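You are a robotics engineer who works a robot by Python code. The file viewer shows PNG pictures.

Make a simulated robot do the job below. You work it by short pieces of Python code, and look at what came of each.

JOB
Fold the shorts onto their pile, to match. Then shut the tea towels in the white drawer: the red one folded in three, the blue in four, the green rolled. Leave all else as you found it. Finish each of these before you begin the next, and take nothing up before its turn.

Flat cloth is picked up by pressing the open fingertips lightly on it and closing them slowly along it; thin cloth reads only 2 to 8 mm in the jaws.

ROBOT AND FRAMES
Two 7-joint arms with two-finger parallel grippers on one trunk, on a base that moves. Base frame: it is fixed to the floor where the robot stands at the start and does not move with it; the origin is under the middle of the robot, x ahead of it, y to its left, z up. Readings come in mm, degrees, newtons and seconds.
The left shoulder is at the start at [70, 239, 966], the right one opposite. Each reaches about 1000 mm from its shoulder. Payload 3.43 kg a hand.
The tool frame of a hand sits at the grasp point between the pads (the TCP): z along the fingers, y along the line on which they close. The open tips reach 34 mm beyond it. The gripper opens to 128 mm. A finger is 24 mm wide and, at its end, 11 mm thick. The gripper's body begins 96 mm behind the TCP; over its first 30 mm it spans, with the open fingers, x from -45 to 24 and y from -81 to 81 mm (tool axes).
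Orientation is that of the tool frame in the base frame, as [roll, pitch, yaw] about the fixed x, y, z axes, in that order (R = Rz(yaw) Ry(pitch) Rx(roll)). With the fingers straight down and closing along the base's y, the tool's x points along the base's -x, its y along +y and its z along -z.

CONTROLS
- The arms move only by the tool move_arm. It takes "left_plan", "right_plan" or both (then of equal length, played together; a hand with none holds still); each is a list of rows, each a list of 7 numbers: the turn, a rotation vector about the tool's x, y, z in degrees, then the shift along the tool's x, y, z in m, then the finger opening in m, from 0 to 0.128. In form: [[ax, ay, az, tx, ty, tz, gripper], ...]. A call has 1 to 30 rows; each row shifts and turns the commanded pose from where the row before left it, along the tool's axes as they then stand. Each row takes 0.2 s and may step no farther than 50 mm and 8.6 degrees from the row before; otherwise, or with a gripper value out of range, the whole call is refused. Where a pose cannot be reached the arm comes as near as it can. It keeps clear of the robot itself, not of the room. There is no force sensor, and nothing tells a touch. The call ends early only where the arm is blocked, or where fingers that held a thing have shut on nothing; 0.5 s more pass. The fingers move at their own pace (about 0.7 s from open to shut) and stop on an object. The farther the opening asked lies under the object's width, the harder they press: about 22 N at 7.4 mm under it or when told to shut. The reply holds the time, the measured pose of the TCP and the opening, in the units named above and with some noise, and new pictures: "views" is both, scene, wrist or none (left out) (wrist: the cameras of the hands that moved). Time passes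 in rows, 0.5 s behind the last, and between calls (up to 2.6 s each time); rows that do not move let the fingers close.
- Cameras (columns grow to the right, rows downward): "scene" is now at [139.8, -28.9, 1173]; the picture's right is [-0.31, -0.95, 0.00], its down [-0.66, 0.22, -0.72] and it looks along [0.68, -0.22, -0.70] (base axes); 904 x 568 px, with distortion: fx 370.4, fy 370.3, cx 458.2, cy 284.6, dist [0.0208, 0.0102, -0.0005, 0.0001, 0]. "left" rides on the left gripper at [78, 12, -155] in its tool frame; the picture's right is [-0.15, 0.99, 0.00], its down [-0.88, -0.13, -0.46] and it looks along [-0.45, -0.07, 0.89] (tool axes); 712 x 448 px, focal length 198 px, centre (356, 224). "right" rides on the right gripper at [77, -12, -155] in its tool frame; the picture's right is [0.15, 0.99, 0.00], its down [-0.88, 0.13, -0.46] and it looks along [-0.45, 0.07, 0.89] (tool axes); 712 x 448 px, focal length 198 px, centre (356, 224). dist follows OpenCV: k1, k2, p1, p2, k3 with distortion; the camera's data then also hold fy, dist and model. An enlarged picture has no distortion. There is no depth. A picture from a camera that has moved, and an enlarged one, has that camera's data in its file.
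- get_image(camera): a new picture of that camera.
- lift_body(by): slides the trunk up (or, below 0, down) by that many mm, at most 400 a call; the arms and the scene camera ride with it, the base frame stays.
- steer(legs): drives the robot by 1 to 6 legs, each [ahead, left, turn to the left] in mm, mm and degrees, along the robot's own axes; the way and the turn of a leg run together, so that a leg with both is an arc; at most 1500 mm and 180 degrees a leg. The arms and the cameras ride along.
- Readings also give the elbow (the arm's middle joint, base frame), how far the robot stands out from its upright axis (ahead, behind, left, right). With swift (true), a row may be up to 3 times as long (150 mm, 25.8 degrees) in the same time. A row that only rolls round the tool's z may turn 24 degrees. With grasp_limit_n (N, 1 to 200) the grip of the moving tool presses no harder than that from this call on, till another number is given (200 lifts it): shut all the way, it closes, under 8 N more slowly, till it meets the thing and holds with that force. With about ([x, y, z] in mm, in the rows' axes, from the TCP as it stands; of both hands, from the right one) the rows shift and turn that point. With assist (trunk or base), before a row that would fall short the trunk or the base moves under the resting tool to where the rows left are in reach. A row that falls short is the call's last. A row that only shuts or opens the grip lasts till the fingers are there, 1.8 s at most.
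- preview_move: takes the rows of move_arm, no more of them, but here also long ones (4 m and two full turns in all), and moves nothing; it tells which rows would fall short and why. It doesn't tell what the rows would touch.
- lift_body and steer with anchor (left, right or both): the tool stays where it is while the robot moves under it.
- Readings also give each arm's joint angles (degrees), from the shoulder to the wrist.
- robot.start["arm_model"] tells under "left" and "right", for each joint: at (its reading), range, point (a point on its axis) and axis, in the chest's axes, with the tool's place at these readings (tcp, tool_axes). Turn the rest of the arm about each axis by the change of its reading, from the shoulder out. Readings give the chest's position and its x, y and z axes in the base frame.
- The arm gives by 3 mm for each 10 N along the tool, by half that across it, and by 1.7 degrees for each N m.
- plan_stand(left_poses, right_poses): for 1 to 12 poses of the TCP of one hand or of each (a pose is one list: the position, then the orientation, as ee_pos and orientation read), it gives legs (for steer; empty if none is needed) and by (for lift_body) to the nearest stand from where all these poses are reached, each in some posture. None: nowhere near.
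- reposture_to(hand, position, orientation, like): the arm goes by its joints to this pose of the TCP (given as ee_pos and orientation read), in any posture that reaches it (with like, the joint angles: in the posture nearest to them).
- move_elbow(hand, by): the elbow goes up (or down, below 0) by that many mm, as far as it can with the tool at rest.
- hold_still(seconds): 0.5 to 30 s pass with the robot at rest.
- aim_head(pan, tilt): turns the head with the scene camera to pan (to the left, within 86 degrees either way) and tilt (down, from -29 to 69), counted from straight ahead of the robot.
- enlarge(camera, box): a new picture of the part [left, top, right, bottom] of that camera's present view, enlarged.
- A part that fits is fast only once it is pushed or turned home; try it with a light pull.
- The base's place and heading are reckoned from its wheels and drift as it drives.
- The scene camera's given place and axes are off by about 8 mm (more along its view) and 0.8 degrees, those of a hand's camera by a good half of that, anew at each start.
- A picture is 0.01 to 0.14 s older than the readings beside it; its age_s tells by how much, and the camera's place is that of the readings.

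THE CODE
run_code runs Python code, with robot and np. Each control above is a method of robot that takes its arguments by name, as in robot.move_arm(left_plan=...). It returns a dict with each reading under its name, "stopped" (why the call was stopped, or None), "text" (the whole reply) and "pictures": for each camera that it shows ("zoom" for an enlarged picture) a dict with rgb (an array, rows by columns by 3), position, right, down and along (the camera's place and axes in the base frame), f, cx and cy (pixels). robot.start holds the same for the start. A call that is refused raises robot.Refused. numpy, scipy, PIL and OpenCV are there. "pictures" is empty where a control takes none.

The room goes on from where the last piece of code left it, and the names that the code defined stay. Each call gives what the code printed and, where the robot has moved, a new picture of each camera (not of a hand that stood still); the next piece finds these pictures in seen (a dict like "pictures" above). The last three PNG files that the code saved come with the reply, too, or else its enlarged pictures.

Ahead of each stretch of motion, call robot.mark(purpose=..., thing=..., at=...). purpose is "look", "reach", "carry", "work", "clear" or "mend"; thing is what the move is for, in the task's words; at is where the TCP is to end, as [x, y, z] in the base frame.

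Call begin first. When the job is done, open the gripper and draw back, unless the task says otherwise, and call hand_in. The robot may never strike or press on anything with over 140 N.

Request:
begin()

```text
The code runs in /workdir/runs/start0.
time: 0.0
left_ee_pos: [518.8, 57.5, 774.7]
left_orientation: [179.9, -0.1, -179.9]
left_grip_width: 128.1
left_joint angles: [89.4, 24.9, -81.7, 113.0, 92.5, -97.7, 88.3]
left_elbow: [472.0, 390.0, 967.0]
right_ee_pos: [439.1, -283.9, 866.4]
right_orientation: [179.9, 0.0, 179.8]
right_grip_width: 128.1
right_joint angles: [109.1, 59.1, -88.0, 129.8, -70.7, 97.6, -107.7]
right_elbow: [304.0, -590.0, 1049.0]
trunk travel left (down, up): [-446.0, 494.0]
robot x, y, heading: [-0.4, -1.1, -0.1]
stands out: [570.0, 300.0, 460.0, 660.0]
chest position: [3.7, -0.9, 966.0]
chest axes: [[1.0, 0.0, -0.0039], [0.0, 1.0, 0.001], [0.0039, -0.001, 1.0]]
head pan, tilt: [-18.0, 44.0]
at 0 s; pictures: scene, right, left
```

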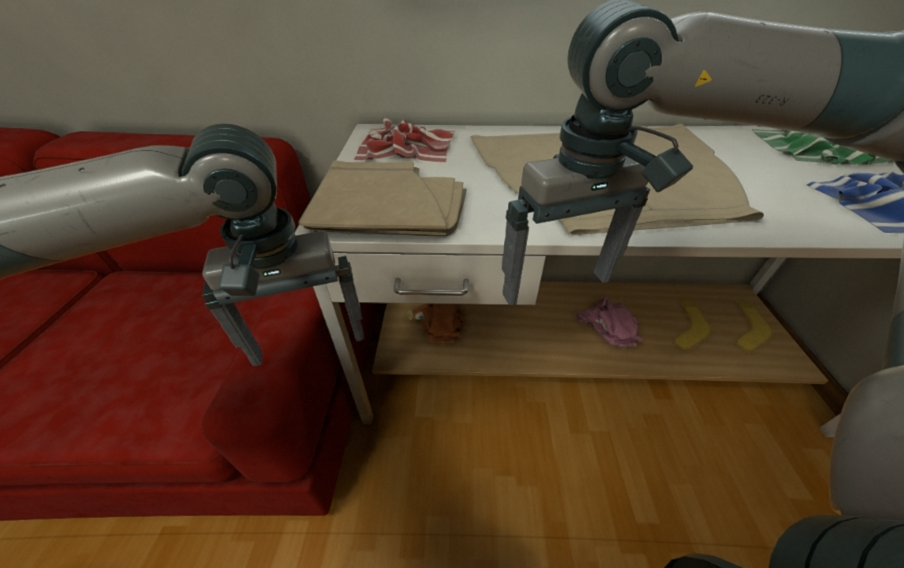

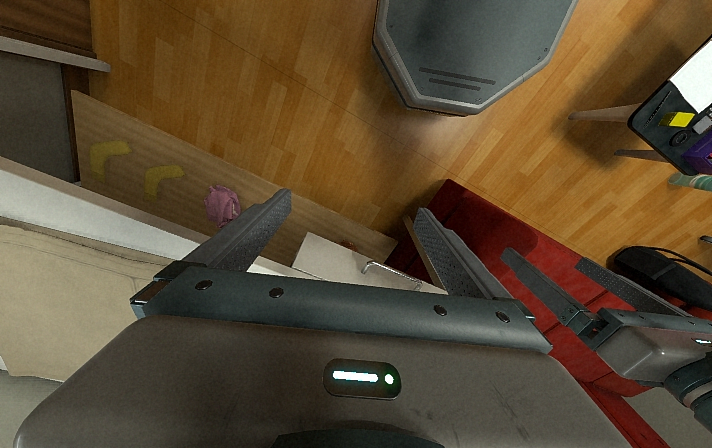

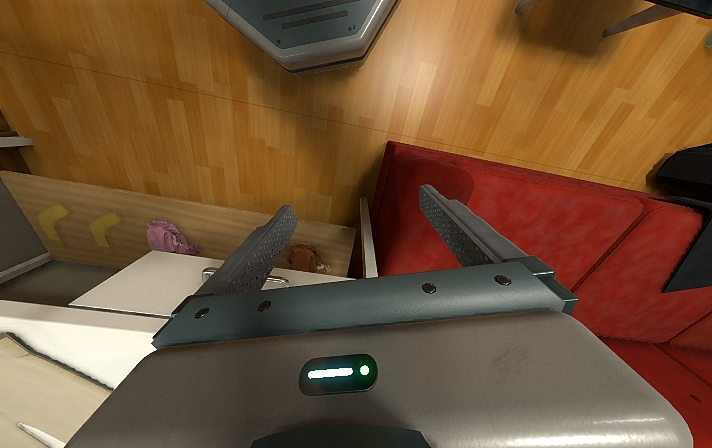

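```python
import json, os
s=robot.start
for k,v in s.items():
    if k=='pictures':
        for c,p in v.items(): print(c,{a:(b if a!='rgb' else b.shape) for a,b in p.items()})
    else: print(k,v)
print([m for m in dir(robot) if not m.startswith('_')])
print(os.getcwd(), os.listdir('.'))
r=robot.enlarge(camera='scene',box=[280,100,540,290])
r=robot.enlarge(camera='scene',box=[450,90,904,290])
print({a:(b if a!='rgb' else b.shape) for a,b in r['pictures']['zoom'].items()})
```

```text
stopped None
text time: 0.0
left_ee_pos: [518.8, 57.5, 774.7]
left_orientation: [179.9, -0.1, -179.9]
left_grip_width: 128.1
left_joint angles: [89.4, 24.9, -81.7, 113.0, 92.5, -97.7, 88.3]
left_elbow: [472.0, 390.0, 967.0]
right_ee_pos: [439.1, -283.9, 866.4]
right_orientation: [179.9, 0.0, 179.8]
right_grip_width: 128.1
right_joint angles: [109.1, 59.1, -88.0, 129.8, -70.7, 97.6, -107.7]
right_elbow: [304.0, -590.0, 1049.0]
trunk travel left (down, up): [-446.0, 494.0]
robot x, y, heading: [-0.4, -1.1, -0.1]
stands out: [570.0, 300.0, 460.0, 660.0]
chest position: [3.7, -0.9, 966.0]
chest axes: [[1.0, 0.0, -0.0039], [0.0, 1.0, 0.001], [0.0039, -0.001, 1.0]]
head pan, tilt: [-18.0, 44.0]
time 0.0
left_ee_pos [518.8, 57.5, 774.7]
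left_orientation [179.9, -0.1, -179.9]
left_grip_width 128.1
left_joint angles [89.4, 24.9, -81.7, 113.0, 92.5, -97.7, 88.3]
left_elbow [472.0, 390.0, 967.0]
right_ee_pos [439.1, -283.9, 866.4]
right_orientation [179.9, 0.0, 179.8]
right_grip_width 128.1
right_joint angles [109.1, 59.1, -88.0, 129.8, -70.7, 97.6, -107.7]
right_elbow [304.0, -590.0, 1049.0]
trunk travel left (down, up) [-446.0, 494.0]
robot x, y, heading [-0.4, -1.1, -0.1]
stands out [570.0, 300.0, 460.0, 660.0]
chest position [3.7, -0.9, 966.0]
chest axes [[1.0, 0.0, -0.0039], [0.0, 1.0, 0.001], [0.0039, -0.001, 1.0]]
head pan, tilt [-18.0, 44.0]
scene {'position': array([ 139.8,  -28.9, 1173. ]), 'right': array([-3.098e-01, -9.508e-01,  3.000e-04]), 'down': array([-0.663 ,  0.2158, -0.7168]), 'along': array([ 0.6815, -0.2222, -0.6973]), 'f': 370.4, 'cx': 458.2, 'cy': 284.6, 'fy': 370.3, 'dist': array([ 0.0208,  0.0102, -0.0005,  0.0001,  0.    ]), 'model': 'radial', 'age_s': 0.037, 'rgb': (568, 904, 3)}
right {'position': array([ 360.5, -295.7, 1021.7]), 'right': array([-0.1438,  0.9896,  0.001 ]), 'down': array([0.8818, 0.1277, 0.4538]), 'along': array([ 0.449 ,  0.0661, -0.8911]), 'f': 198.3, 'cx': 356.0, 'cy': 224.0, 'age_s': 0.024, 'rgb': (448, 712, 3)}
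left {'position': array([441.5,  68.3, 931.2]), 'right': array([ 0.1453,  0.9894, -0.    ]), 'down': array([ 0.8819, -0.1296,  0.4533]), 'along': array([ 0.4485, -0.066 , -0.8914]), 'f': 198.3, 'cx': 356.0, 'cy': 224.0, 'age_s': 0.021, 'rgb': (448, 712, 3)}
arm_model {'left': {'at': [89.37, 24.88, -81.66, 112.98, 92.48, -97.68, 88.28], 'range': [[-66.0, 170.0], [-23.0, 147.0], [-147.0, 147.0], [2.0, 144.0], [-164.0, 164.0], [-115.0, 115.0], [-172.0, 172.0]], 'point': [[66.3, 164.2, 0.5], [66.3, 240.4, 0.4], [182.9, 294.5, -0.5], [468.5, 391.3, 2.1], [504.3, 285.9, 18.2], [511.2, 59.1, 49.0], [511.6, 59.1, -6.0]], 'axis': [[0.0, -1.0, 0.001], [0.0071, 0.001, 1.0], [-0.9071, -0.4208, 0.0068], [0.054, -0.1326, -0.9897], [-0.03, 0.9905, -0.1343], [-0.9995, -0.0312, -0.0067], [-0.0067, 0.0006, 1.0]], 'slides': [False, False, False, False, False, False, False], 'tcp': [512.8, 59.0, -187.0], 'tool_axes': [[-1.0, -0.0012, -0.0067], [-0.0012, 1.0, -0.0006], [0.0067, -0.0006, -1.0]]}, 'right': {'at': [109.13, 59.05, -87.96, 129.75, -70.67, 97.6, -107.67], 'range': [[-66.0, 170.0], [-23.0, 147.0], [-147.0, 147.0], [2.0, 144.0], [-164.0, 164.0], [-115.0, 115.0], [-172.0, 172.0]], 'point': [[66.3, -162.4, 0.8], [66.3, -238.5, 0.8], [128.6, -348.7, 22.9], [300.1, -589.1, 84.5], [361.5, -498.2, 109.9], [430.7, -282.2, 140.7], [431.1, -282.2, 85.7]], 'axis': [[0.0, -1.0, 0.001], [0.3313, -0.0009, -0.9435], [0.4852, -0.8575, 0.1712], [-0.3599, -0.0174, 0.9328], [0.3023, 0.9437, 0.1343], [-0.952, 0.306, -0.0069], [0.0072, -0.0002, -1.0]], 'slides': [False, False, False, False, False, False, False], 'tcp': [432.4, -282.2, -95.3], 'tool_axes': [[-1.0, 0.0026, -0.0072], [0.0026, 1.0, -0.0002], [0.0072, -0.0002, -1.0]]}}
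['Refused', 'start']
/workdir/runs/start0 ['now.json', '.link', '.new', '.mark', '.shown', 'printed.txt', 'pics']
{'position': array([ 139.8,  -28.9, 1173. ]), 'right': array([-3.098e-01, -9.508e-01,  3.000e-04]), 'down': array([-0.663 ,  0.2158, -0.7168]), 'along': array([ 0.6815, -0.2222, -0.6973]), 'f': 770.8, 'cx': 16.9, 'cy': 480.6, 'age_s': 0.037, 'rgb': (571, 904, 3)}
at 0 s; pictures: 002_zoom.png, 003_zoom.png
```

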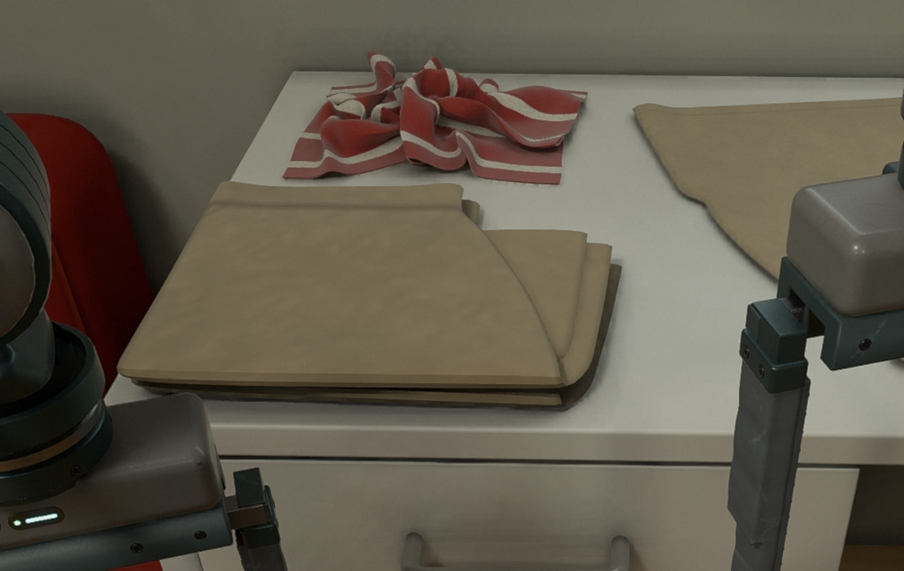

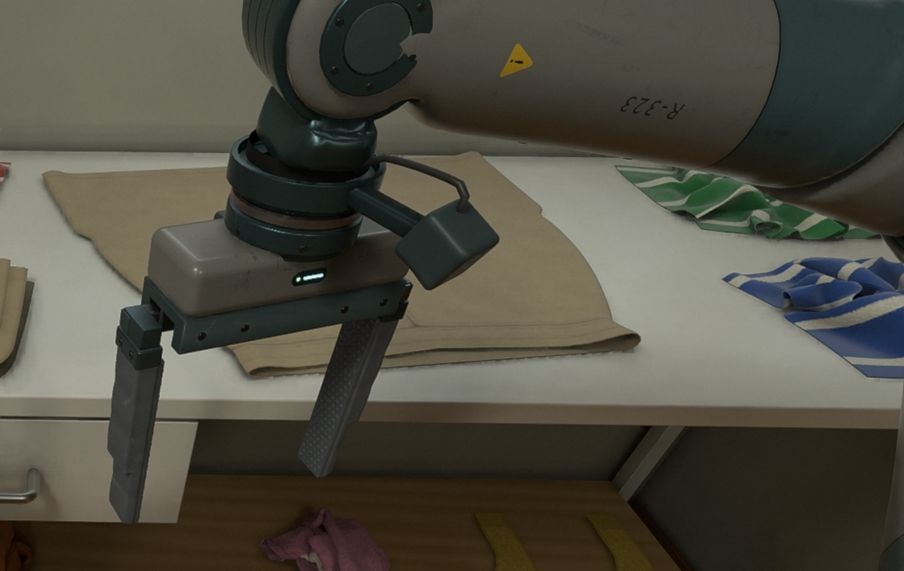

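```python
src = r'''
import numpy as np, cv2
from PIL import Image, ImageDraw
from scipy.spatial.transform import Rotation as Rot
np.set_printoptions(precision=1,suppress=True,linewidth=160)
def camR(p):
    R=np.array([p['right'],p['down'],p['along']],float).T
    u,_,vt=np.linalg.svd(R); return u@vt
def KD(p):
    K=np.array([[p['f'],0,p['cx']],[0,p.get('fy',p['f']),p['cy']],[0,0,1.]])
    d=np.array(p.get('dist',np.zeros(5)),float)
    return K,d
def ray(p,uv):
    K,d=KD(p)
    n=cv2.undistortPoints(np.array([[uv]],float),K,d)[0,0]
    v=camR(p)@np.array([n[0],n[1],1.]); return np.array(p['position'],float),v/np.linalg.norm(v)
def onz(p,uv,z):
    o,v=ray(p,uv); return o+v*(z-o[2])/v[2]
def proj(p,P):
    K,d=KD(p); P=np.atleast_2d(np.array(P,float))
    c=(P-np.array(p['position']))@camR(p)
    uv,_=cv2.projectPoints(c.reshape(-1,1,3),np.zeros(3),np.zeros(3),K,d)
    return uv.reshape(-1,2)
def tri(*obs):
    A=np.zeros((3,3));b=np.zeros(3);rs=[]
    for p,uv in obs:
        o,v=ray(p,uv);M=np.eye(3)-np.outer(v,v);A+=M;b+=M@o;rs.append((o,M))
    X=np.linalg.solve(A,b)
    return X,[round(float(np.linalg.norm(M@(X-o))),1) for o,M in rs]
def crop(p,box,s,name):
    im=Image.fromarray(p['rgb']).crop(box); im=im.resize((int(im.width*s),int(im.height*s)),Image.BICUBIC); im.save(name)
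'''
open('h.py','w').write(src); exec(src)
P0=robot.start['pictures']
crop(P0['left'],(0,200,400,448),3,'a.png')
crop(P0['right'],(150,180,500,330),3,'b.png')
crop(P0['scene'],(280,200,580,350),4,'c.png')
```

```text
at 0 s; pictures: a.png, b.png, c.png
```

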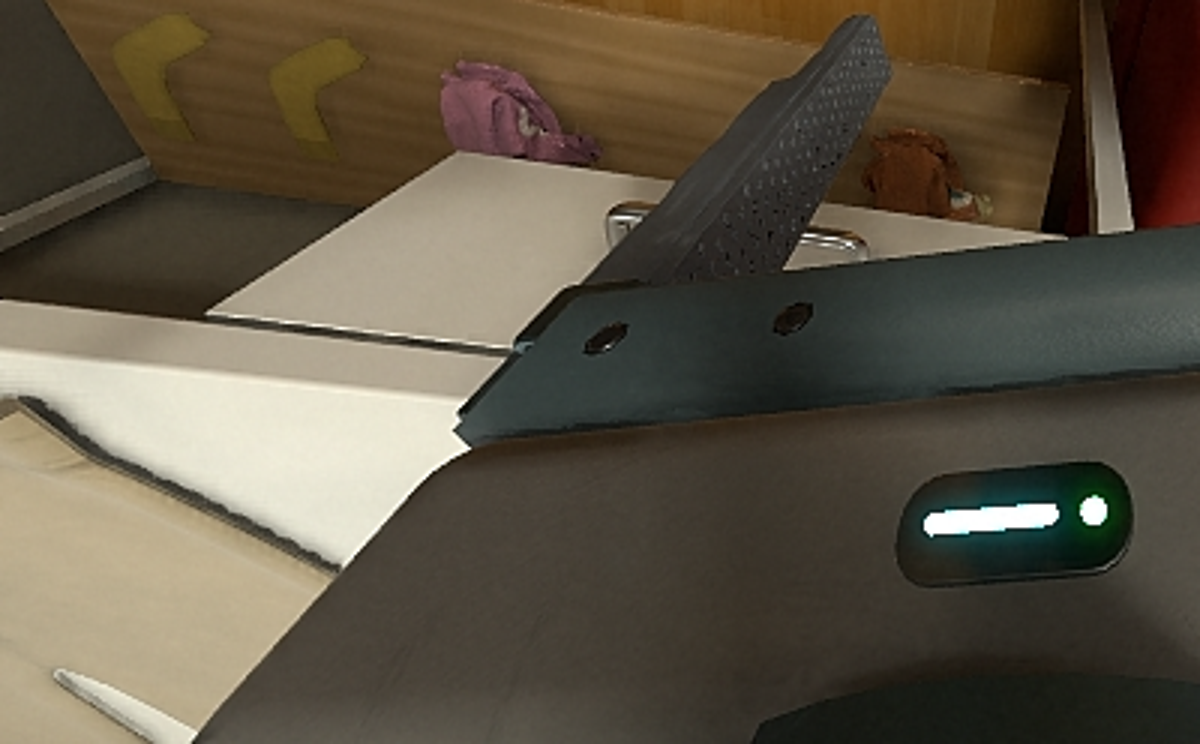

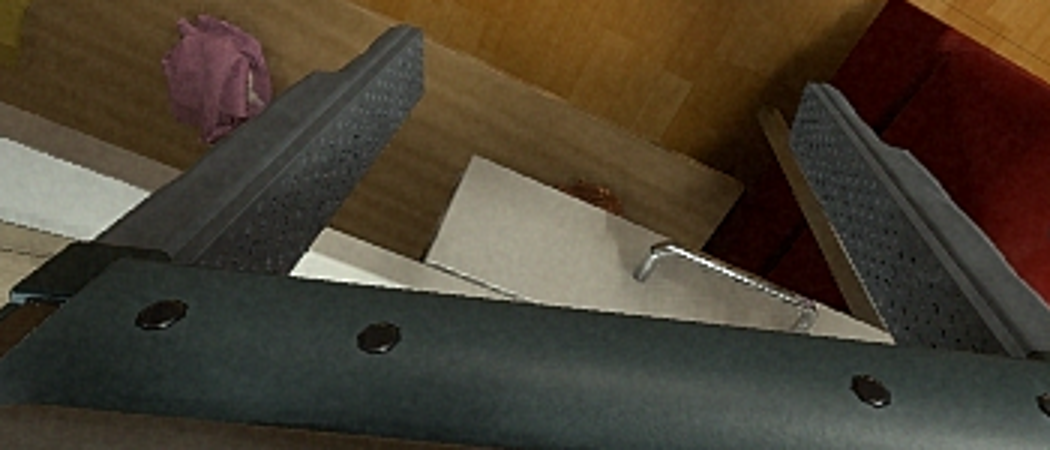

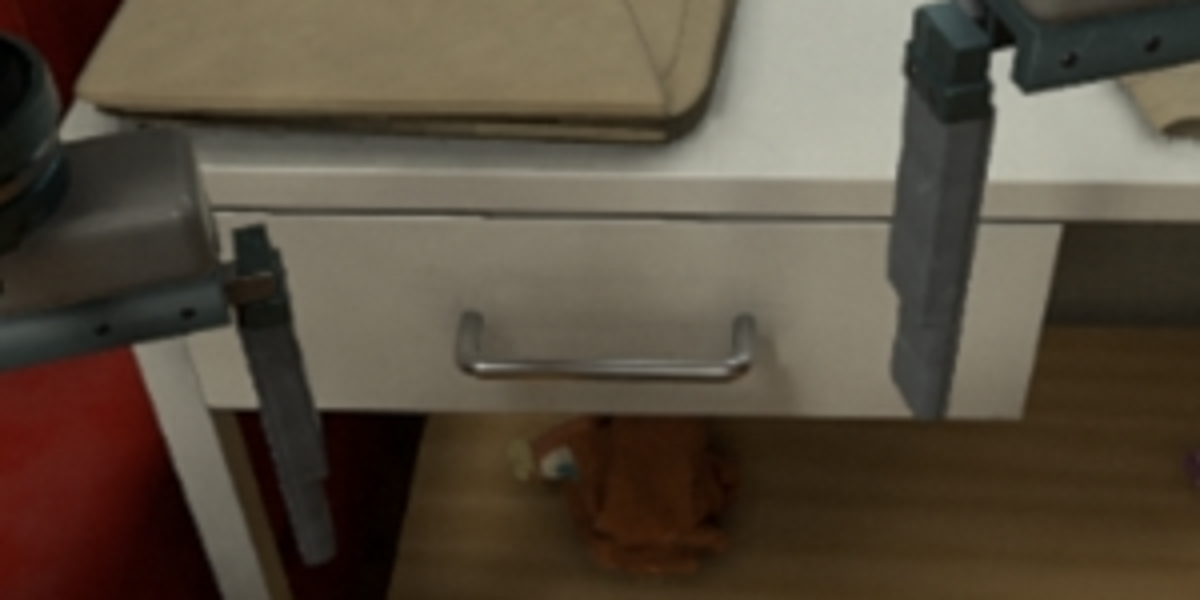

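```python
L,Rr,S=P0['left'],P0['right'],P0['scene']
l=lambda x,y:(x/3-.5,200+y/3-.5); r_=lambda x,y:(150+x/3-.5,180+y/3-.5); s_=lambda x,y:(280+x/4-.5,200+y/4-.5)
print('dr bottom right',tri((L,l(456,152)),(Rr,r_(474,155)),(S,s_(1022,418))))
print('dr top right',tri((L,l(205,316)),(Rr,r_(425,261)),(S,s_(1062,226))))
print('handle r base',tri((Rr,r_(640,277)),(S,s_(744,320))))
print('shorts corner',tri((L,l(22,400)),(S,(570,233))))
for z in (700,720,740,760):
    print(z,[onz(S,u,z) for u in [(330,242),(880,248),(357,124),(760,126),(297,232)]])
```

```text
dr bottom right (array([ 609.2, -370. ,  592. ]), [7.2, 10.1, 16.4])
dr top right (array([ 611.6, -370.8,  724.8]), [6.5, 10.7, 16.1])
handle r base (array([ 701.3, -227.9,  612.4]), [2.4, 2.4])
shorts corner (array([ 605.8, -395.7,  769.3]), [4.2, 4.2])
700 [array([804.4,  33.5, 700. ]), array([ 444.2, -993.5,  700. ]), array([1419.5,  -98.4,  700. ]), array([  987.1, -1300.7,   700. ]), array([861.3,  97.4, 700. ])]
720 [array([776.3,  30.9, 720. ]), array([ 431.4, -952.7,  720. ]), array([1365.4,  -95.4,  720. ]), array([  951.2, -1246.9,   720. ]), array([830.8,  92. , 720. ])]
740 [array([748.2,  28.2, 740. ]), array([ 418.5, -911.9,  740. ]), array([1311.3,  -92.5,  740. ]), array([  915.4, -1193.1,   740. ]), array([800.3,  86.7, 740. ])]
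760 [array([720.1,  25.6, 760. ]), array([ 405.6, -871.2,  760. ]), array([1257.2,  -89.6,  760. ]), array([  879.6, -1139.4,   760. ]), array([769.8,  81.3, 760. ])]
at 0 s; pictures: none, as the robot has not moved
```

```python
for z in (0,100,200,250,300):
    print(z,'base front',onz(L,(295,72),z),onz(L,(362,66),z),onz(Rr,(408,107),z),onz(Rr,(478,113),z))
print('shelf corner',tri((L,l(1068,86)),(Rr,r_(744,181)),(S,(373,373))))
print('shelf r corner',tri((Rr,(71,90)),(S,(827,383))))
print('sofa corner',tri((L,(387,141)),(Rr,(447,179)),(S,(329,513))))
robot.mark(purpose='look',thing='shorts and their pile',at=[519,57,1055])
r=robot.lift_body(by=280)
print(r['text'])
```

```text
0 base front [ 236.9 -135.4    0. ] [255.8 118.3   0. ] [264.3 -75.    0. ] [241.7 243.    0. ]
100 base front [ 258.8 -113.5  100. ] [275.7 112.9 100. ] [273.8 -96.6 100. ] [253.3 190.3 100. ]
200 base front [280.8 -91.6 200. ] [295.7 107.5 200. ] [ 283.2 -118.2  200. ] [264.9 137.6 200. ]
250 base front [291.8 -80.7 250. ] [305.7 104.9 250. ] [ 287.9 -129.   250. ] [270.7 111.2 250. ]
300 base front [302.8 -69.8 300. ] [315.6 102.2 300. ] [ 292.6 -139.8  300. ] [276.6  84.8 300. ]
shelf corner (array([881.8,  13.6,  99.6]), [12.3, 7.2, 17.3])
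shelf r corner (array([  409.7, -1435.2,    51.8]), [17.5, 17.5])
sofa corner (array([533.1, 198.7,  24.6]), [12.0, 10.9, 13.2])
time: 4.1
left_ee_pos: [519.4, 57.5, 1053.6]
left_orientation: [179.8, -0.1, -179.9]
left_grip_width: 128.1
left_joint angles: [89.5, 24.9, -81.8, 113.0, 92.6, -97.7, 88.3]
left_elbow: [472.0, 390.0, 1246.0]
right_ee_pos: [439.6, -284.6, 1145.8]
right_orientation: [179.8, -0.1, 179.8]
right_grip_width: 128.1
right_joint angles: [109.4, 59.1, -88.1, 129.8, -70.5, 97.6, -107.7]
right_elbow: [303.0, -590.0, 1328.0]
trunk travel left (down, up): [-726.0, 214.0]
robot x, y, heading: [-0.4, -1.1, -0.1]
stands out: [570.0, 300.0, 460.0, 660.0]
chest position: [4.9, -1.2, 1244.6]
chest axes: [[1.0, 0.0, -0.004], [0.0, 1.0, 0.001], [0.004, -0.001, 1.0]]
head pan, tilt: [-18.0, 44.0]
at 4 s; pictures: scene, right, left
```

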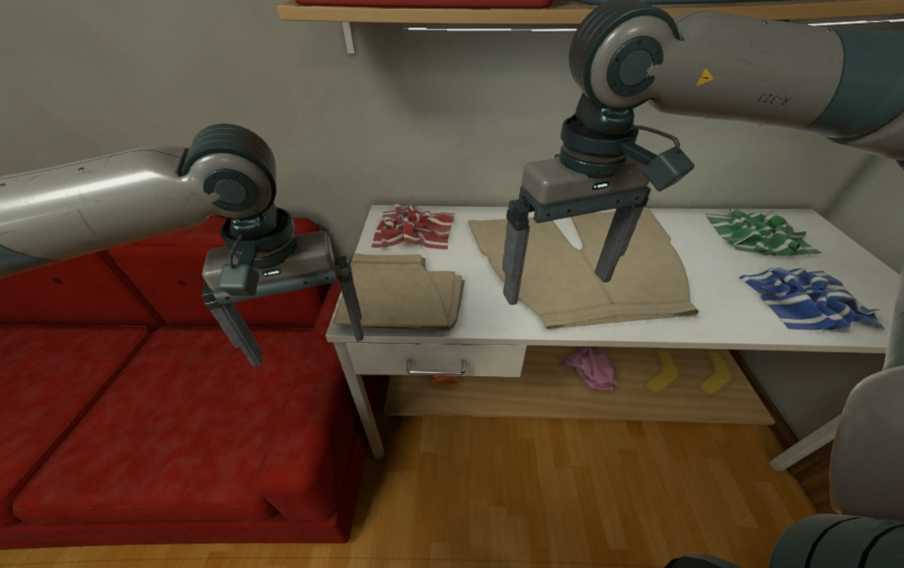

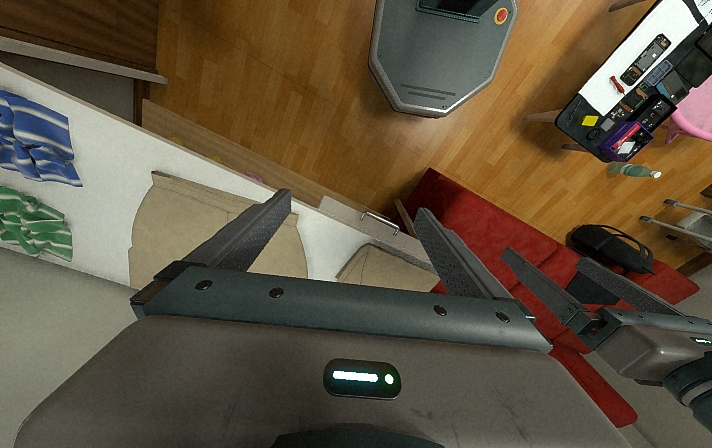

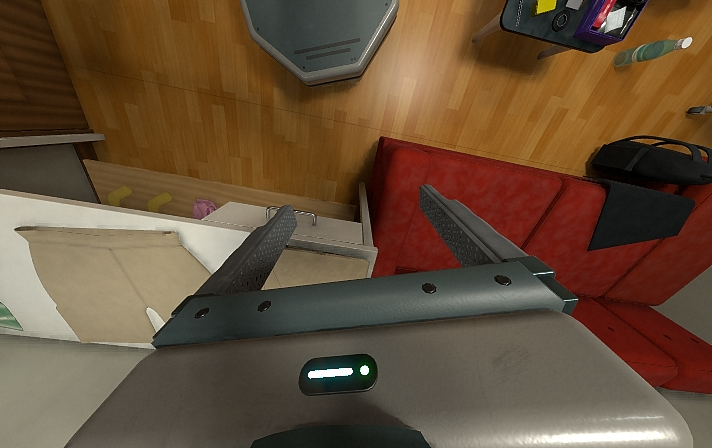

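```python
P1=dict(seen); S1=P1['scene']; L1=P1['left']; R1=P1['right']
print(S1['position'],S1['along'])
print('back-left',tri((S,(357,124)),(S1,(372,205))))
print('front-left',tri((S1,(326,335)),(L1,(377,249))))
print('dr top right',tri((S,s_(1062,226)),(S1,(526,346))))
print('dr bot right',tri((S,s_(1022,418)),(S1,(521,376))))
print('shorts r corner',tri((S,(762,215)),(S1,(697,311))),tri((L1,(15,229)),(R1,(152,171))))
print('shorts l corner',tri((S,(570,233)),(S1,(547,327))),tri((L1,(176,233)),(R1,(298,213))))
print('shorts far l',tri((S,(471,137)),(S1,(468,221))))
print('pile',tri((S,(464,188)),(S1,(464,281))))
for z in (750,760,770):
    print(z,[onz(S1,u,z) for u in [(326,335),(880,345),(372,205),(813,209),(900,272)]])
Z=[]
for b in ([320,190,480,340],[450,190,720,340],[690,190,904,350]):
    Z.append(robot.enlarge(camera='scene',box=b)['pictures']['zoom'])
```

```text
[ 141.   -29.2 1451.6] [ 0.7 -0.2 -0.7]
back-left (array([1315.7,  -92.3,  738.4]), [0.5, 0.5])
front-left (array([709.5,  83.5, 813.8]), [6.1, 6.1])
dr top right (array([ 597.9, -349. ,  727.6]), [0.1, 0.1])
dr bot right (array([ 599.8, -352.6,  591.9]), [1.4, 1.4])
shorts r corner (array([ 546.8, -783.9,  757.7]), [0.5, 0.5]) (array([ 550.1, -811. ,  771.7]), [1.1, 1.1])
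shorts l corner (array([ 620. , -410.7,  750.5]), [1.4, 1.4]) (array([ 624.1, -432.6,  758.6]), [1.8, 1.8])
shorts far l (array([1108.4, -380.5,  745.2]), [1.6, 1.6])
pile (array([ 825. , -267.1,  760.8]), [1.5, 1.5])
750 [array([760.4,  99.2, 750. ]), array([  347.4, -1093.7,   750. ]), array([1296.6,  -90.8,  750. ]), array([  803.7, -1484.5,   750. ]), array([  504.2, -1397.4,   750. ])]
760 [array([751.6,  97.3, 760. ]), array([  344.4, -1078.5,   760. ]), array([1280.1,  -89.9,  760. ]), array([  794.2, -1463.8,   760. ]), array([  499.1, -1377.9,   760. ])]
770 [array([742.8,  95.5, 770. ]), array([  341.5, -1063.3,   770. ]), array([1263.7,  -89. ,  770. ]), array([  784.8, -1443. ,   770. ]), array([  493.9, -1358.4,   770. ])]
at 4 s; pictures: 006_zoom.png, 007_zoom.png, 008_zoom.png
```

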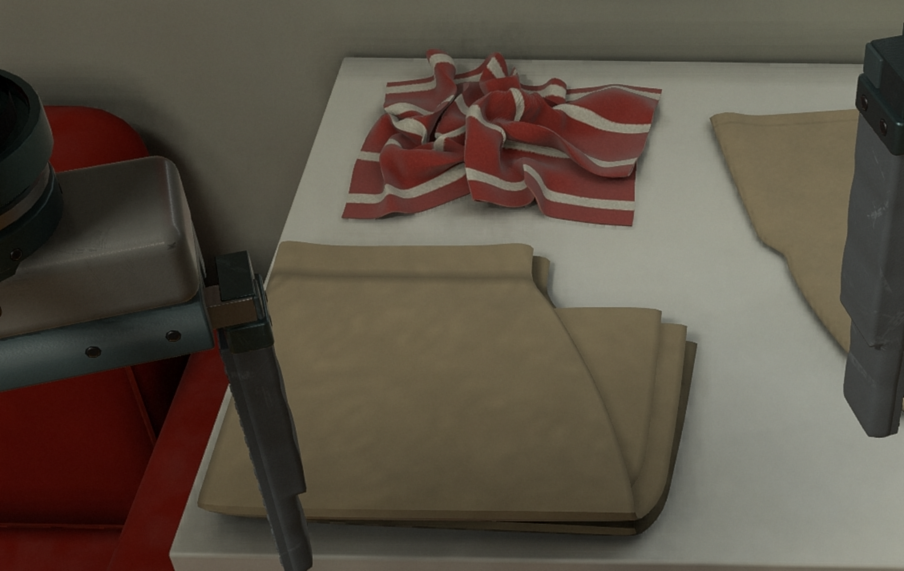

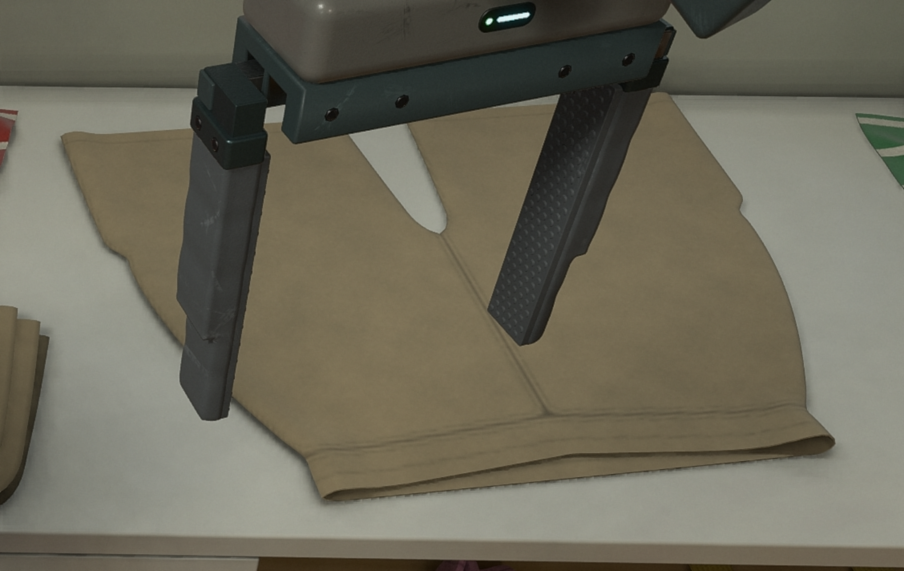

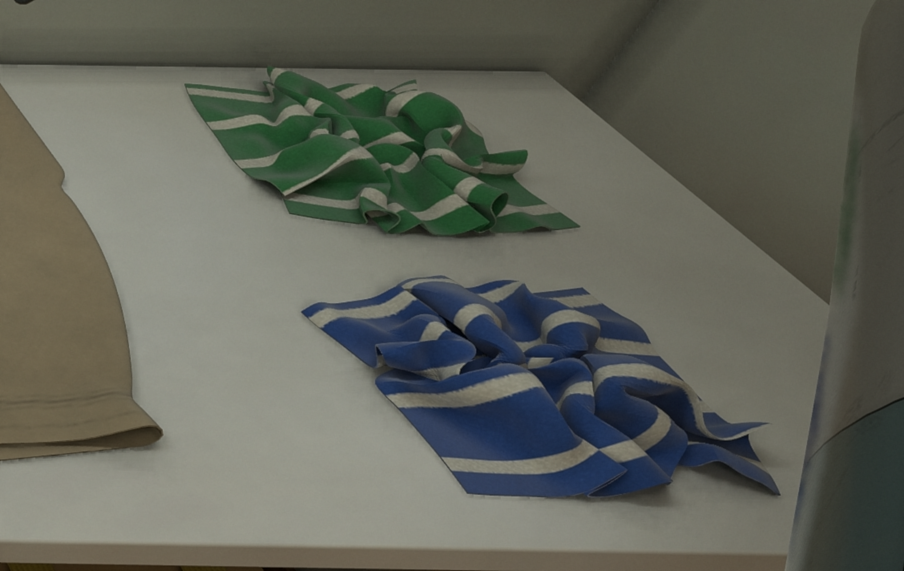

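```python
src2=r'''
class TF:
    ang=-19.1; o=np.array([686*np.cos(np.radians(-19.1)),686*np.sin(np.radians(-19.1))]); z=750.
def Rz(a): return Rot.from_euler('z',a,degrees=True).as_matrix()
def t2b(P):
    P=np.array(P,float); return P@Rz(TF.ang).T+np.array([TF.o[0],TF.o[1],TF.z])
def b2t(P):
    P=np.array(P,float); return (P-np.array([TF.o[0],TF.o[1],TF.z]))@Rz(TF.ang)
def ortho(ps,xr,yr,h=0,s=1.0,name=None,grid=50,pts=None,gain=1.3):
    if isinstance(ps,dict): ps=[ps]
    H=int((xr[1]-xr[0])*s);W=int((yr[1]-yr[0])*s)
    X,Y=np.meshgrid(xr[1]-(np.arange(H)+.5)/s,yr[1]-(np.arange(W)+.5)/s,indexing='ij')
    P=t2b(np.stack([X,Y,np.full_like(X,h)],-1).reshape(-1,3))
    out=np.zeros((H,W,3),np.uint8)
    for p in ps:
        K,d=KD(p); c=(P-np.array(p['position']))@camR(p)
        x=c[:,0]/c[:,2];y=c[:,1]/c[:,2];r2=x*x+y*y
        k=1+d[0]*r2+d[1]*r2*r2
        xd=x*k+2*d[2]*x*y+d[3]*(r2+2*x*x); yd=y*k+d[2]*(r2+2*y*y)+2*d[3]*x*y
        u=(K[0,0]*xd+K[0,2]-.5).reshape(H,W).astype(np.float32); v=(K[1,1]*yd+K[1,2]-.5).reshape(H,W).astype(np.float32)
        hh,ww=p['rgb'].shape[:2]
        m=(u>=0)&(v>=0)&(u<=ww-1)&(v<=hh-1)&(c[:,2].reshape(H,W)>0)
        im=cv2.remap(np.ascontiguousarray(p['rgb']),u,v,cv2.INTER_CUBIC); out[m]=im[m]
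    raw=out.copy()
    out=np.clip(out*float(gain),0,255).astype(np.uint8)
    im=Image.fromarray(out); dr=ImageDraw.Draw(im,'RGBA')
    if grid:
        for x in range(int(np.ceil(xr[0]/grid))*grid,int(xr[1])+1,grid):
            v=(xr[1]-x)*s; dr.line([(0,v),(W,v)],fill=(0,255,255,55)); dr.text((2,v-11),str(x),fill=(255,255,0,255))
        for y in range(int(np.ceil(yr[0]/grid))*grid,int(yr[1])+1,grid):
            u=(yr[1]-y)*s; dr.line([(u,0),(u,H)],fill=(0,255,255,55)); dr.text((u+2,2),str(y),fill=(255,255,0,255))
    if pts is not None:
        for q in pts:
            u=(yr[1]-q[1])*s;v=(xr[1]-q[0])*s; dr.ellipse([u-3,v-3,u+3,v+3],fill=(255,0,255,255))
    if name: im.save(name)
    return raw
'''
open('h.py','a').write(src2); exec(src2)
ortho([S1]+Z,(-100,650),(-1200,400),s=0.95,name='a.png',grid=100)
ortho([S1]+Z,(-30,600),(-50,400),h=25,s=1.8,name='b.png')
# wall shelf
o,v=ray(S1,(352,52)); ot=b2t(o); vt=v@Rz(TF.ang); print('bracket bottom',ot+vt*(590-ot[0])/vt[0])
for uv in [(280,18),(280,5),(345,22)]:
  o,v=ray(S1,uv); vt=v@Rz(TF.ang); print([ot+vt*(x-ot[0])/vt[0] for x in (340,400,590)])
```

```text
bracket bottom [590.  320.  451.1]
[array([340. , 381.9, 560.1]), array([400. , 406.6, 550.4]), array([590. , 484.7, 520. ])]
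[array([340. , 374.8, 579.9]), array([400. , 399. , 571.6]), array([590. , 475.6, 545.4])]
[array([340. , 256.7, 556.1]), array([400. , 272.9, 546.2]), array([590. , 324.1, 514.9])]
at 4 s; pictures: a.png, b.png
```

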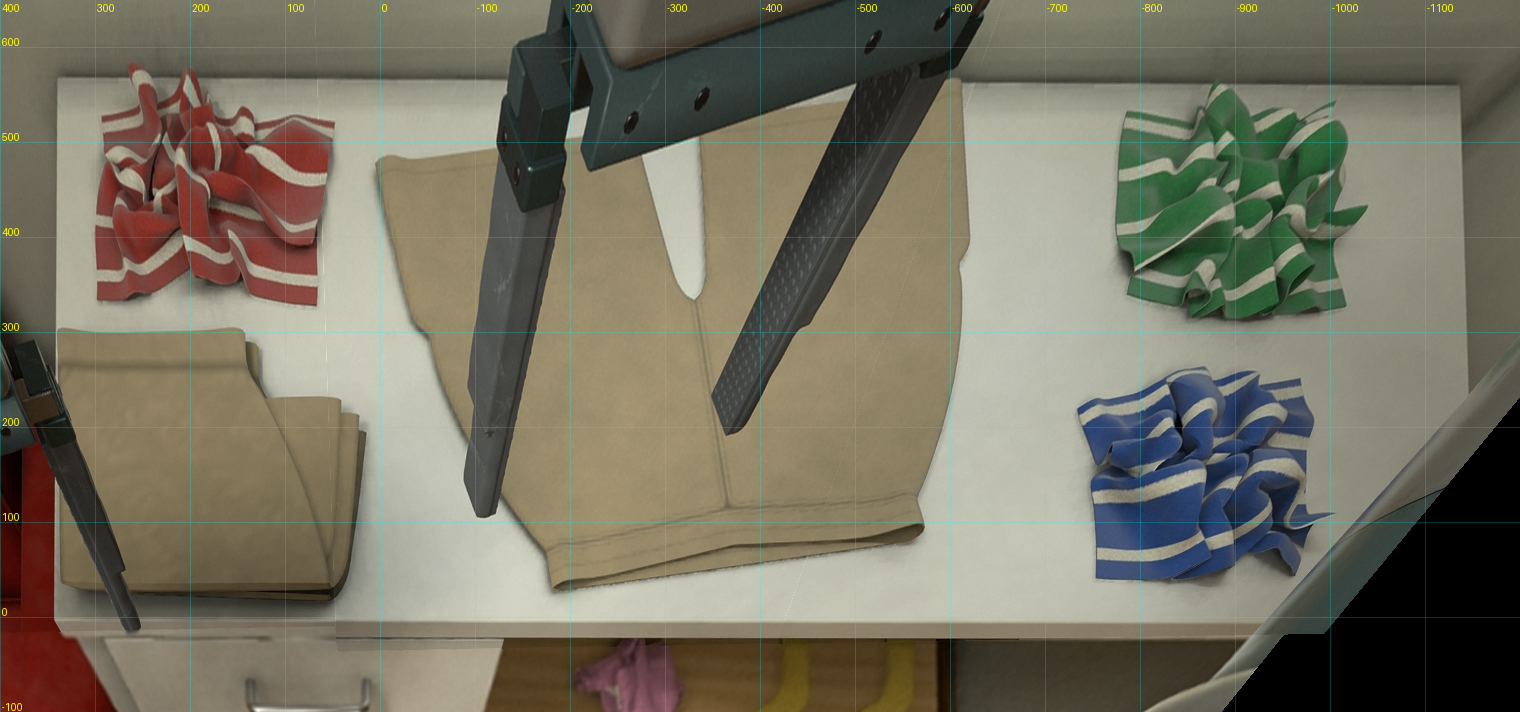

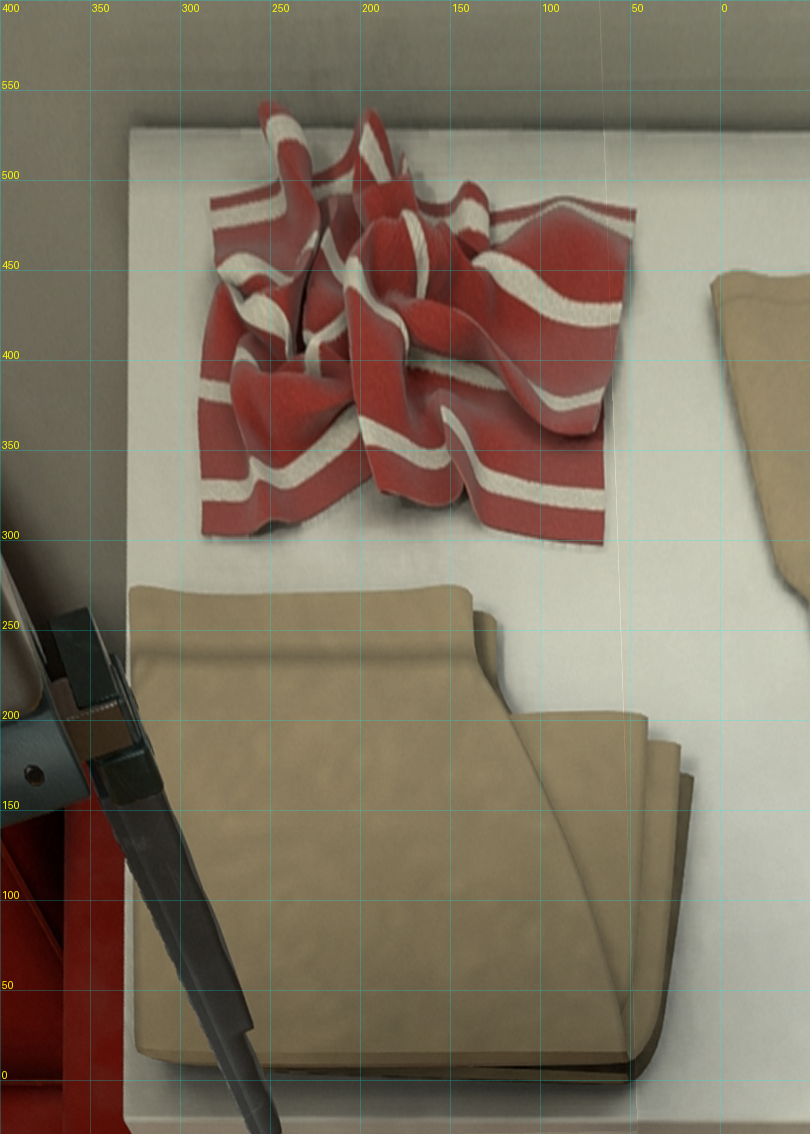

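```python
src3=r'''
from scipy.interpolate import PchipInterpolator
from scipy.spatial.transform import Slerp
R0=np.diag([-1.,1,-1])
def Rx(a): return Rot.from_euler('x',a,degrees=True).as_matrix()
def Ry(a): return Rot.from_euler('y',a,degrees=True).as_matrix()
def ori(yaw=0,fwd=0,left=0):
    # table frame; fingers lean so that they point ahead (fwd) / to the left (left) in the yawed frame
    return Rz(yaw)@Ry(-fwd)@Rx(left)@R0
class ST: last=None; cmd={}; g={}
def meas(h,r=None):
    r=r or ST.last
    return np.array(r[h+'_ee_pos'],float),Rot.from_euler('xyz',r[h+'_orientation'],degrees=True).as_matrix()
def sync(r,hands=('left','right')):
    ST.last=r
    for h in hands: ST.cmd[h]=meas(h,r)
def tip(h,r=None):
    p,R=meas(h,r); return b2t(p+34*R[:,2])
def K(tp,R,g):
    # key from fingertip place (table frame) -> base frame TCP
    Rb=Rz(TF.ang)@R; return (t2b(tp)-34*Rb[:,2],Rb,g)
def status(r=None):
    r=r or ST.last
    print('t',r['time'],'stopped',r['stopped'],'base',r['robot x, y, heading'],'chest z',r['chest position'][2])
    for h in ('left','right'):
        p,R=meas(h,r); Rt=Rz(-TF.ang)@R
        print(h,'tip',tip(h,r),'dir',np.round(Rt[:,2],2).tolist(),'g',r[h+'_grip_width'],'err',p-ST.cmd[h][0],'elb',b2t(r[h+'_elbow']),'q',np.array(r[h+'_joint angles']))
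def plan(keys,v=200.,w=36.,ease=True,lin=False,start=None):
    hs=list(keys); n=len(keys[hs[0]])
    ks={h:[(start[h] if start else (ST.cmd[h][0],ST.cmd[h][1],ST.g[h]))]+list(keys[h]) for h in hs}
    vs=v if np.ndim(v) else [v]*n
    T=[0]
    for i in range(n):
        d=0.05
        for h in hs:
            a,b=ks[h][i],ks[h][i+1]
            d=max(d,np.linalg.norm(a[0]-b[0])/vs[i],np.degrees(Rot.from_matrix(a[1].T@b[1]).magnitude())/w)
        T.append(T[-1]+d)
    T=np.array(T); N=max(1,int(np.ceil(T[-1]/0.2)))+(1 if ease else 0)
    while True:
        wt=np.ones(N)
        if ease and N>=3: wt[0]=wt[-1]=0.5
        ts=np.minimum(np.concatenate([[0],np.cumsum(wt)])/wt.sum()*T[-1],T[-1])
        out={};ok=True;ends={}
        for h in hs:
            P=np.array([k[0] for k in ks[h]])
            if lin or n==1: ps=np.stack([np.interp(ts,T,P[:,j]) for j in range(3)],1)
            else:
                A=Rz(TF.ang); ps=PchipInterpolator(T,P@A)(ts)@A.T
            Rs=Slerp(T,Rot.from_matrix([k[1] for k in ks[h]]))(ts).as_matrix()
            G=[k[2] for k in ks[h]]
            gs=[G[min(n,max(1,int(np.searchsorted(T,t-1e-9))))] for t in ts]
            rows=[]
            for i in range(N):
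                rv=np.degrees(Rot.from_matrix(Rs[i].T@Rs[i+1]).as_rotvec()); d=Rs[i].T@(ps[i+1]-ps[i])
                if np.linalg.norm(rv)>8.5 or np.linalg.norm(d)>49.5: ok=False
                rows.append([*map(float,rv),*map(float,d/1000),float(gs[i+1])/1000])
            out[h]=rows
        if ok: return out
        N+=1
def advance(h,rows):
    p,R=ST.cmd[h]
    for r in rows:
        p=p+R@np.array(r[3:6])*1000; R=R@Rot.from_rotvec(np.radians(r[:3])).as_matrix()
    ST.cmd[h]=(p,R); ST.g[h]=rows[-1][6]*1000
def run(rows,show=True,**kw):
    hs=list(rows); N=len(rows[hs[0]]); nc=int(np.ceil(N/30)); sz=int(np.ceil(N/nc))
    for i in range(0,N,sz):
        r=robot.move_arm(**{h+'_plan':rows[h][i:i+sz] for h in hs},**kw)
        ST.last=r
        for h in hs: advance(h,rows[h][i:i+sz])
        if r['stopped'] or 'short' in r['text']:
            print('!!',r['text']); sync(r,hs); status(r); raise RuntimeError('stopped')
    if show: status(r)
    return r
def prev(rows):
    hs=list(rows); N=len(rows[hs[0]]); rr=rows
    if N>30:
        k=int(np.ceil(N/30)); rr={}
        for h in hs:
            rr[h]=[]
            for i in range(0,N,k):
                p=np.zeros(3);R=np.eye(3)
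                for r in rows[h][i:i+k]:
                    p=p+R@np.array(r[3:6]);R=R@Rot.from_rotvec(np.radians(r[:3])).as_matrix()
                rr[h].append([*map(float,np.degrees(Rot.from_matrix(R).as_rotvec())),*map(float,p),r[6]])
    r=robot.preview_move(**{h+'_plan':rr[h] for h in hs}); print(N,'rows:',r['text']); return r
def cat(*ps):
    return {h:sum([p[h] for p in ps],[]) for h in ps[0]}
def endof(keys): return {h:keys[h][-1] for h in keys}
def mark(purpose,thing,key):
    robot.mark(purpose=purpose,thing=thing,at=[float(round(x)) for x in key[0]])
def zoom(box,cam='scene'):
    return robot.enlarge(camera=cam,box=[int(b) for b in box])['pictures']['zoom']
def legto(X,Y,hd=0):
    x,y,h=ST.last['robot x, y, heading']; P=t2b([X,Y,0]); d=Rz(-h)@np.array([P[0]-x,P[1]-y,0]); a=TF.ang+hd-h
    return d[0],d[1],a
'''
open('h.py','a').write(src3); exec(src3)
sync(r if 'left_ee_pos' in r else robot.start); print(r['time']); ST.g={'left':128,'right':128}
keys={'left':[(np.array([400.,400,1000]),R0,50)],'right':[(np.array([330.,-380,1000]),R0,50)]}
rows=plan(keys); prev(rows)
print(legto(-260,-370))
```

```text
4.1
11 rows: right hand would fall short: row 9, 10 (row 9: joint 4 at its end (1 is at the shoulder); short by 21.0 mm and 0.0 degrees; the last pose is in reach with the trunk moved by 100.0 mm; with assist the robot looks for a place from which the rows are in reach)
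(np.float64(282.7287755857239), np.float64(-487.4332103145449), -19.0)
at 4 s; pictures: scene
```

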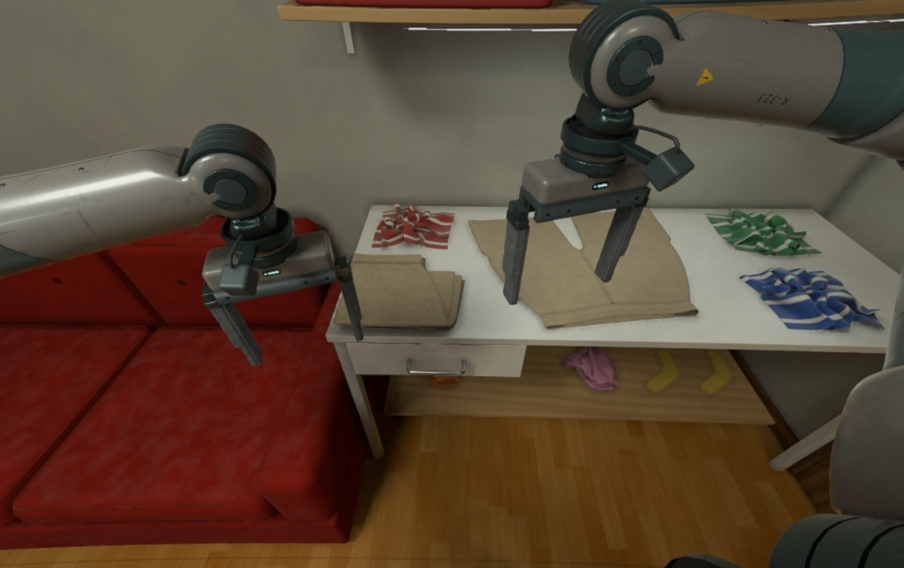

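```python
src4=r'''
AM=robot.start['arm_model']
def fk(h,q):
    m=AM[h]; R=np.eye(3); t=np.zeros(3); pts=[];axs=[]
    for i in range(7):
        a=np.array(m['axis'][i]);a=a/np.linalg.norm(a);p=np.array(m['point'][i])
        pts.append(R@p+t);axs.append(R@a)
        Ri=Rot.from_rotvec(a*np.radians(q[i]-m['at'][i])).as_matrix()
        t=R@(p-Ri@p)+t;R=R@Ri
    return R@np.array(m['tcp'])+t,R@np.array(m['tool_axes']).T,np.array(pts),np.array(axs)
def ik(h,p,Rt,q0,it=60):
    q=np.array(q0,float);lo,hi=np.array(AM[h]['range']).T
    for _ in range(it):
        x,R,pts,axs=fk(h,q)
        e=np.concatenate([p-x,200*Rot.from_matrix(Rt@R.T).as_rotvec()])
        if np.linalg.norm(e)<.3: break
        J=np.vstack([np.cross(axs,x-pts).T,200*axs.T])
        free=np.ones(7)
        for k in range(2):
            Jf=J*free; dq=Jf.T@np.linalg.solve(Jf@Jf.T+100*np.eye(6),e)
            free[((q>=hi-2.01)&(dq>0))|((q<=lo+2.01)&(dq<0))]=0
        dq=np.degrees(dq);dq*=min(1,12/(np.abs(dq).max()+1e-9))
        q=np.clip(q+dq,lo+2,hi-2)
    return q,np.linalg.norm(e)
def chest(r=None):
    r=r or ST.last; return np.array(r['chest position']),np.array(r['chest axes']).T
'''
open('h.py','a').write(src4); exec(src4)
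c,A=chest()
for h in ('left','right'):
    x,R,pts,_=fk(h,ST.last[h+'_joint angles']); print(c+A@x,ST.last[h+'_ee_pos'])
X,e=tri((L1,(103,137)),(R1,(166,80)),(S1,(772,463)));print(b2t(X),e)
for p,uv in [(R1,(0,45)),(R1,(157,0)),(R1,(135,122)),(L1,(50,0)),(S1,(830,500))]: print(b2t(onz(p,uv,0)))
keys={'left':[(np.array([420.,400,970]),R0,50)],'right':[(np.array([400.,-390,970]),R0,50)]}
rows=plan(keys); prev(rows)
```

```text
[ 516.6   58.6 1055.8] [519.4, 57.5, 1053.6]
[ 436.2 -283.6 1148.2] [439.6, -284.6, 1145.8]
[   25.7 -1128.1  -723.1] [7.5, 9.6, 16.9]
[  262.4 -1911.4  -750. ]
[ -277.6 -1220.4  -750. ]
[  336.6 -1305.3  -750. ]
[ -513.8 -1186.9  -750. ]
[  -87.8 -1248.2  -750. ]
11 rows: every row is in reach
at 4 s; pictures: scene
```

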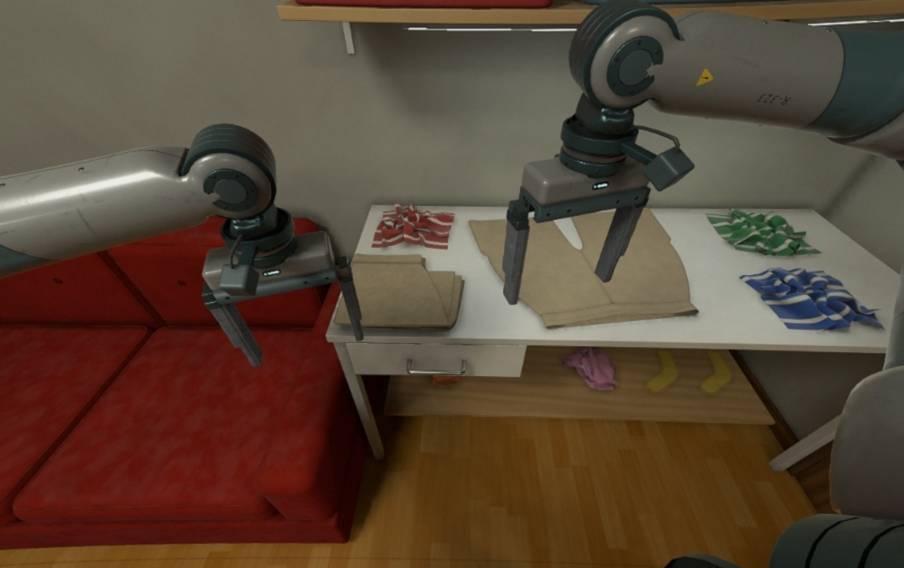

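```python
src5=r'''
def arcleg(X,Y,hd=0):
    dx,dy,a=legto(X,Y,hd); t=np.radians(a)
    V=np.eye(2) if abs(t)<1e-4 else np.array([[np.sin(t),-(1-np.cos(t))],[1-np.cos(t),np.sin(t)]])/t
    u=np.linalg.solve(V,[dx,dy]); return [float(u[0]),float(u[1]),float(a)]
def basepos():
    x,y,h=ST.last['robot x, y, heading']; return b2t([x,y,0])[:2],h-TF.ang
'''
open('h.py','a').write(src5); exec(src5)
mark('reach','shorts',keys['left'][-1])
r=run(rows)
leg=arcleg(-270,-350); print(leg)
robot.mark(purpose='reach',thing='shorts',at=[float(x) for x in t2b([150,50,220])])
r=robot.steer(legs=[leg]); sync(r); print(r['text']); print(basepos())
r=robot.aim_head(pan=0,tilt=56); sync(r)
```

```text
t 7.6 stopped None base [-0.4, -1.1, -0.1] chest z 1243.9
left tip [-420.5  515.7  187. ] dir [0.0, -0.0, -1.0] g 49.7 err [-0.4  0.5  1. ] elb [-719.5  677.3  473. ] q [ 77.9  77.9 -83.  131.3  84.9 -87.9  53.4]
right tip [-181.3 -237.   187.1] dir [0.0, -0.0, -1.0] g 50.0 err [-0.6  1.1  1.1] elb [-294.1 -554.3  491. ] q [  90.6   78.3  -97.7  135.5  -95.3   85.1 -122.4]
[354.36053413337913, -414.6055552929263, -19.0]
time: 11.4
left_ee_pos: [804.8, -232.1, 971.1]
left_orientation: [-179.9, 0.0, 160.6]
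left_grip_width: 49.7
left_joint angles: [77.9, 77.9, -83.0, 131.4, 84.9, -87.9, 53.5]
left_elbow: [672.0, 81.0, 1223.0]
right_ee_pos: [524.4, -969.9, 972.0]
right_orientation: [-179.7, 0.0, 160.5]
right_grip_width: 50.0
right_joint angles: [90.7, 78.4, -97.7, 135.6, -95.2, 85.2, -122.4]
right_elbow: [238.0, -1149.0, 1241.0]
trunk travel left (down, up): [-724.0, 216.0]
robot x, y, heading: [280.7, -469.9, -19.6]
stands out: [470.0, 300.0, 730.0, 730.0]
chest position: [279.6, -471.6, 1243.9]
chest axes: [[0.9436, -0.3311, -0.0023], [0.3311, 0.9436, -0.0002], [0.0023, -0.0006, 1.0]]
head pan, tilt: [-18.0, 44.0]
(array([-267. , -352.2]), -0.5)
at 13 s; pictures: scene, right, left
```

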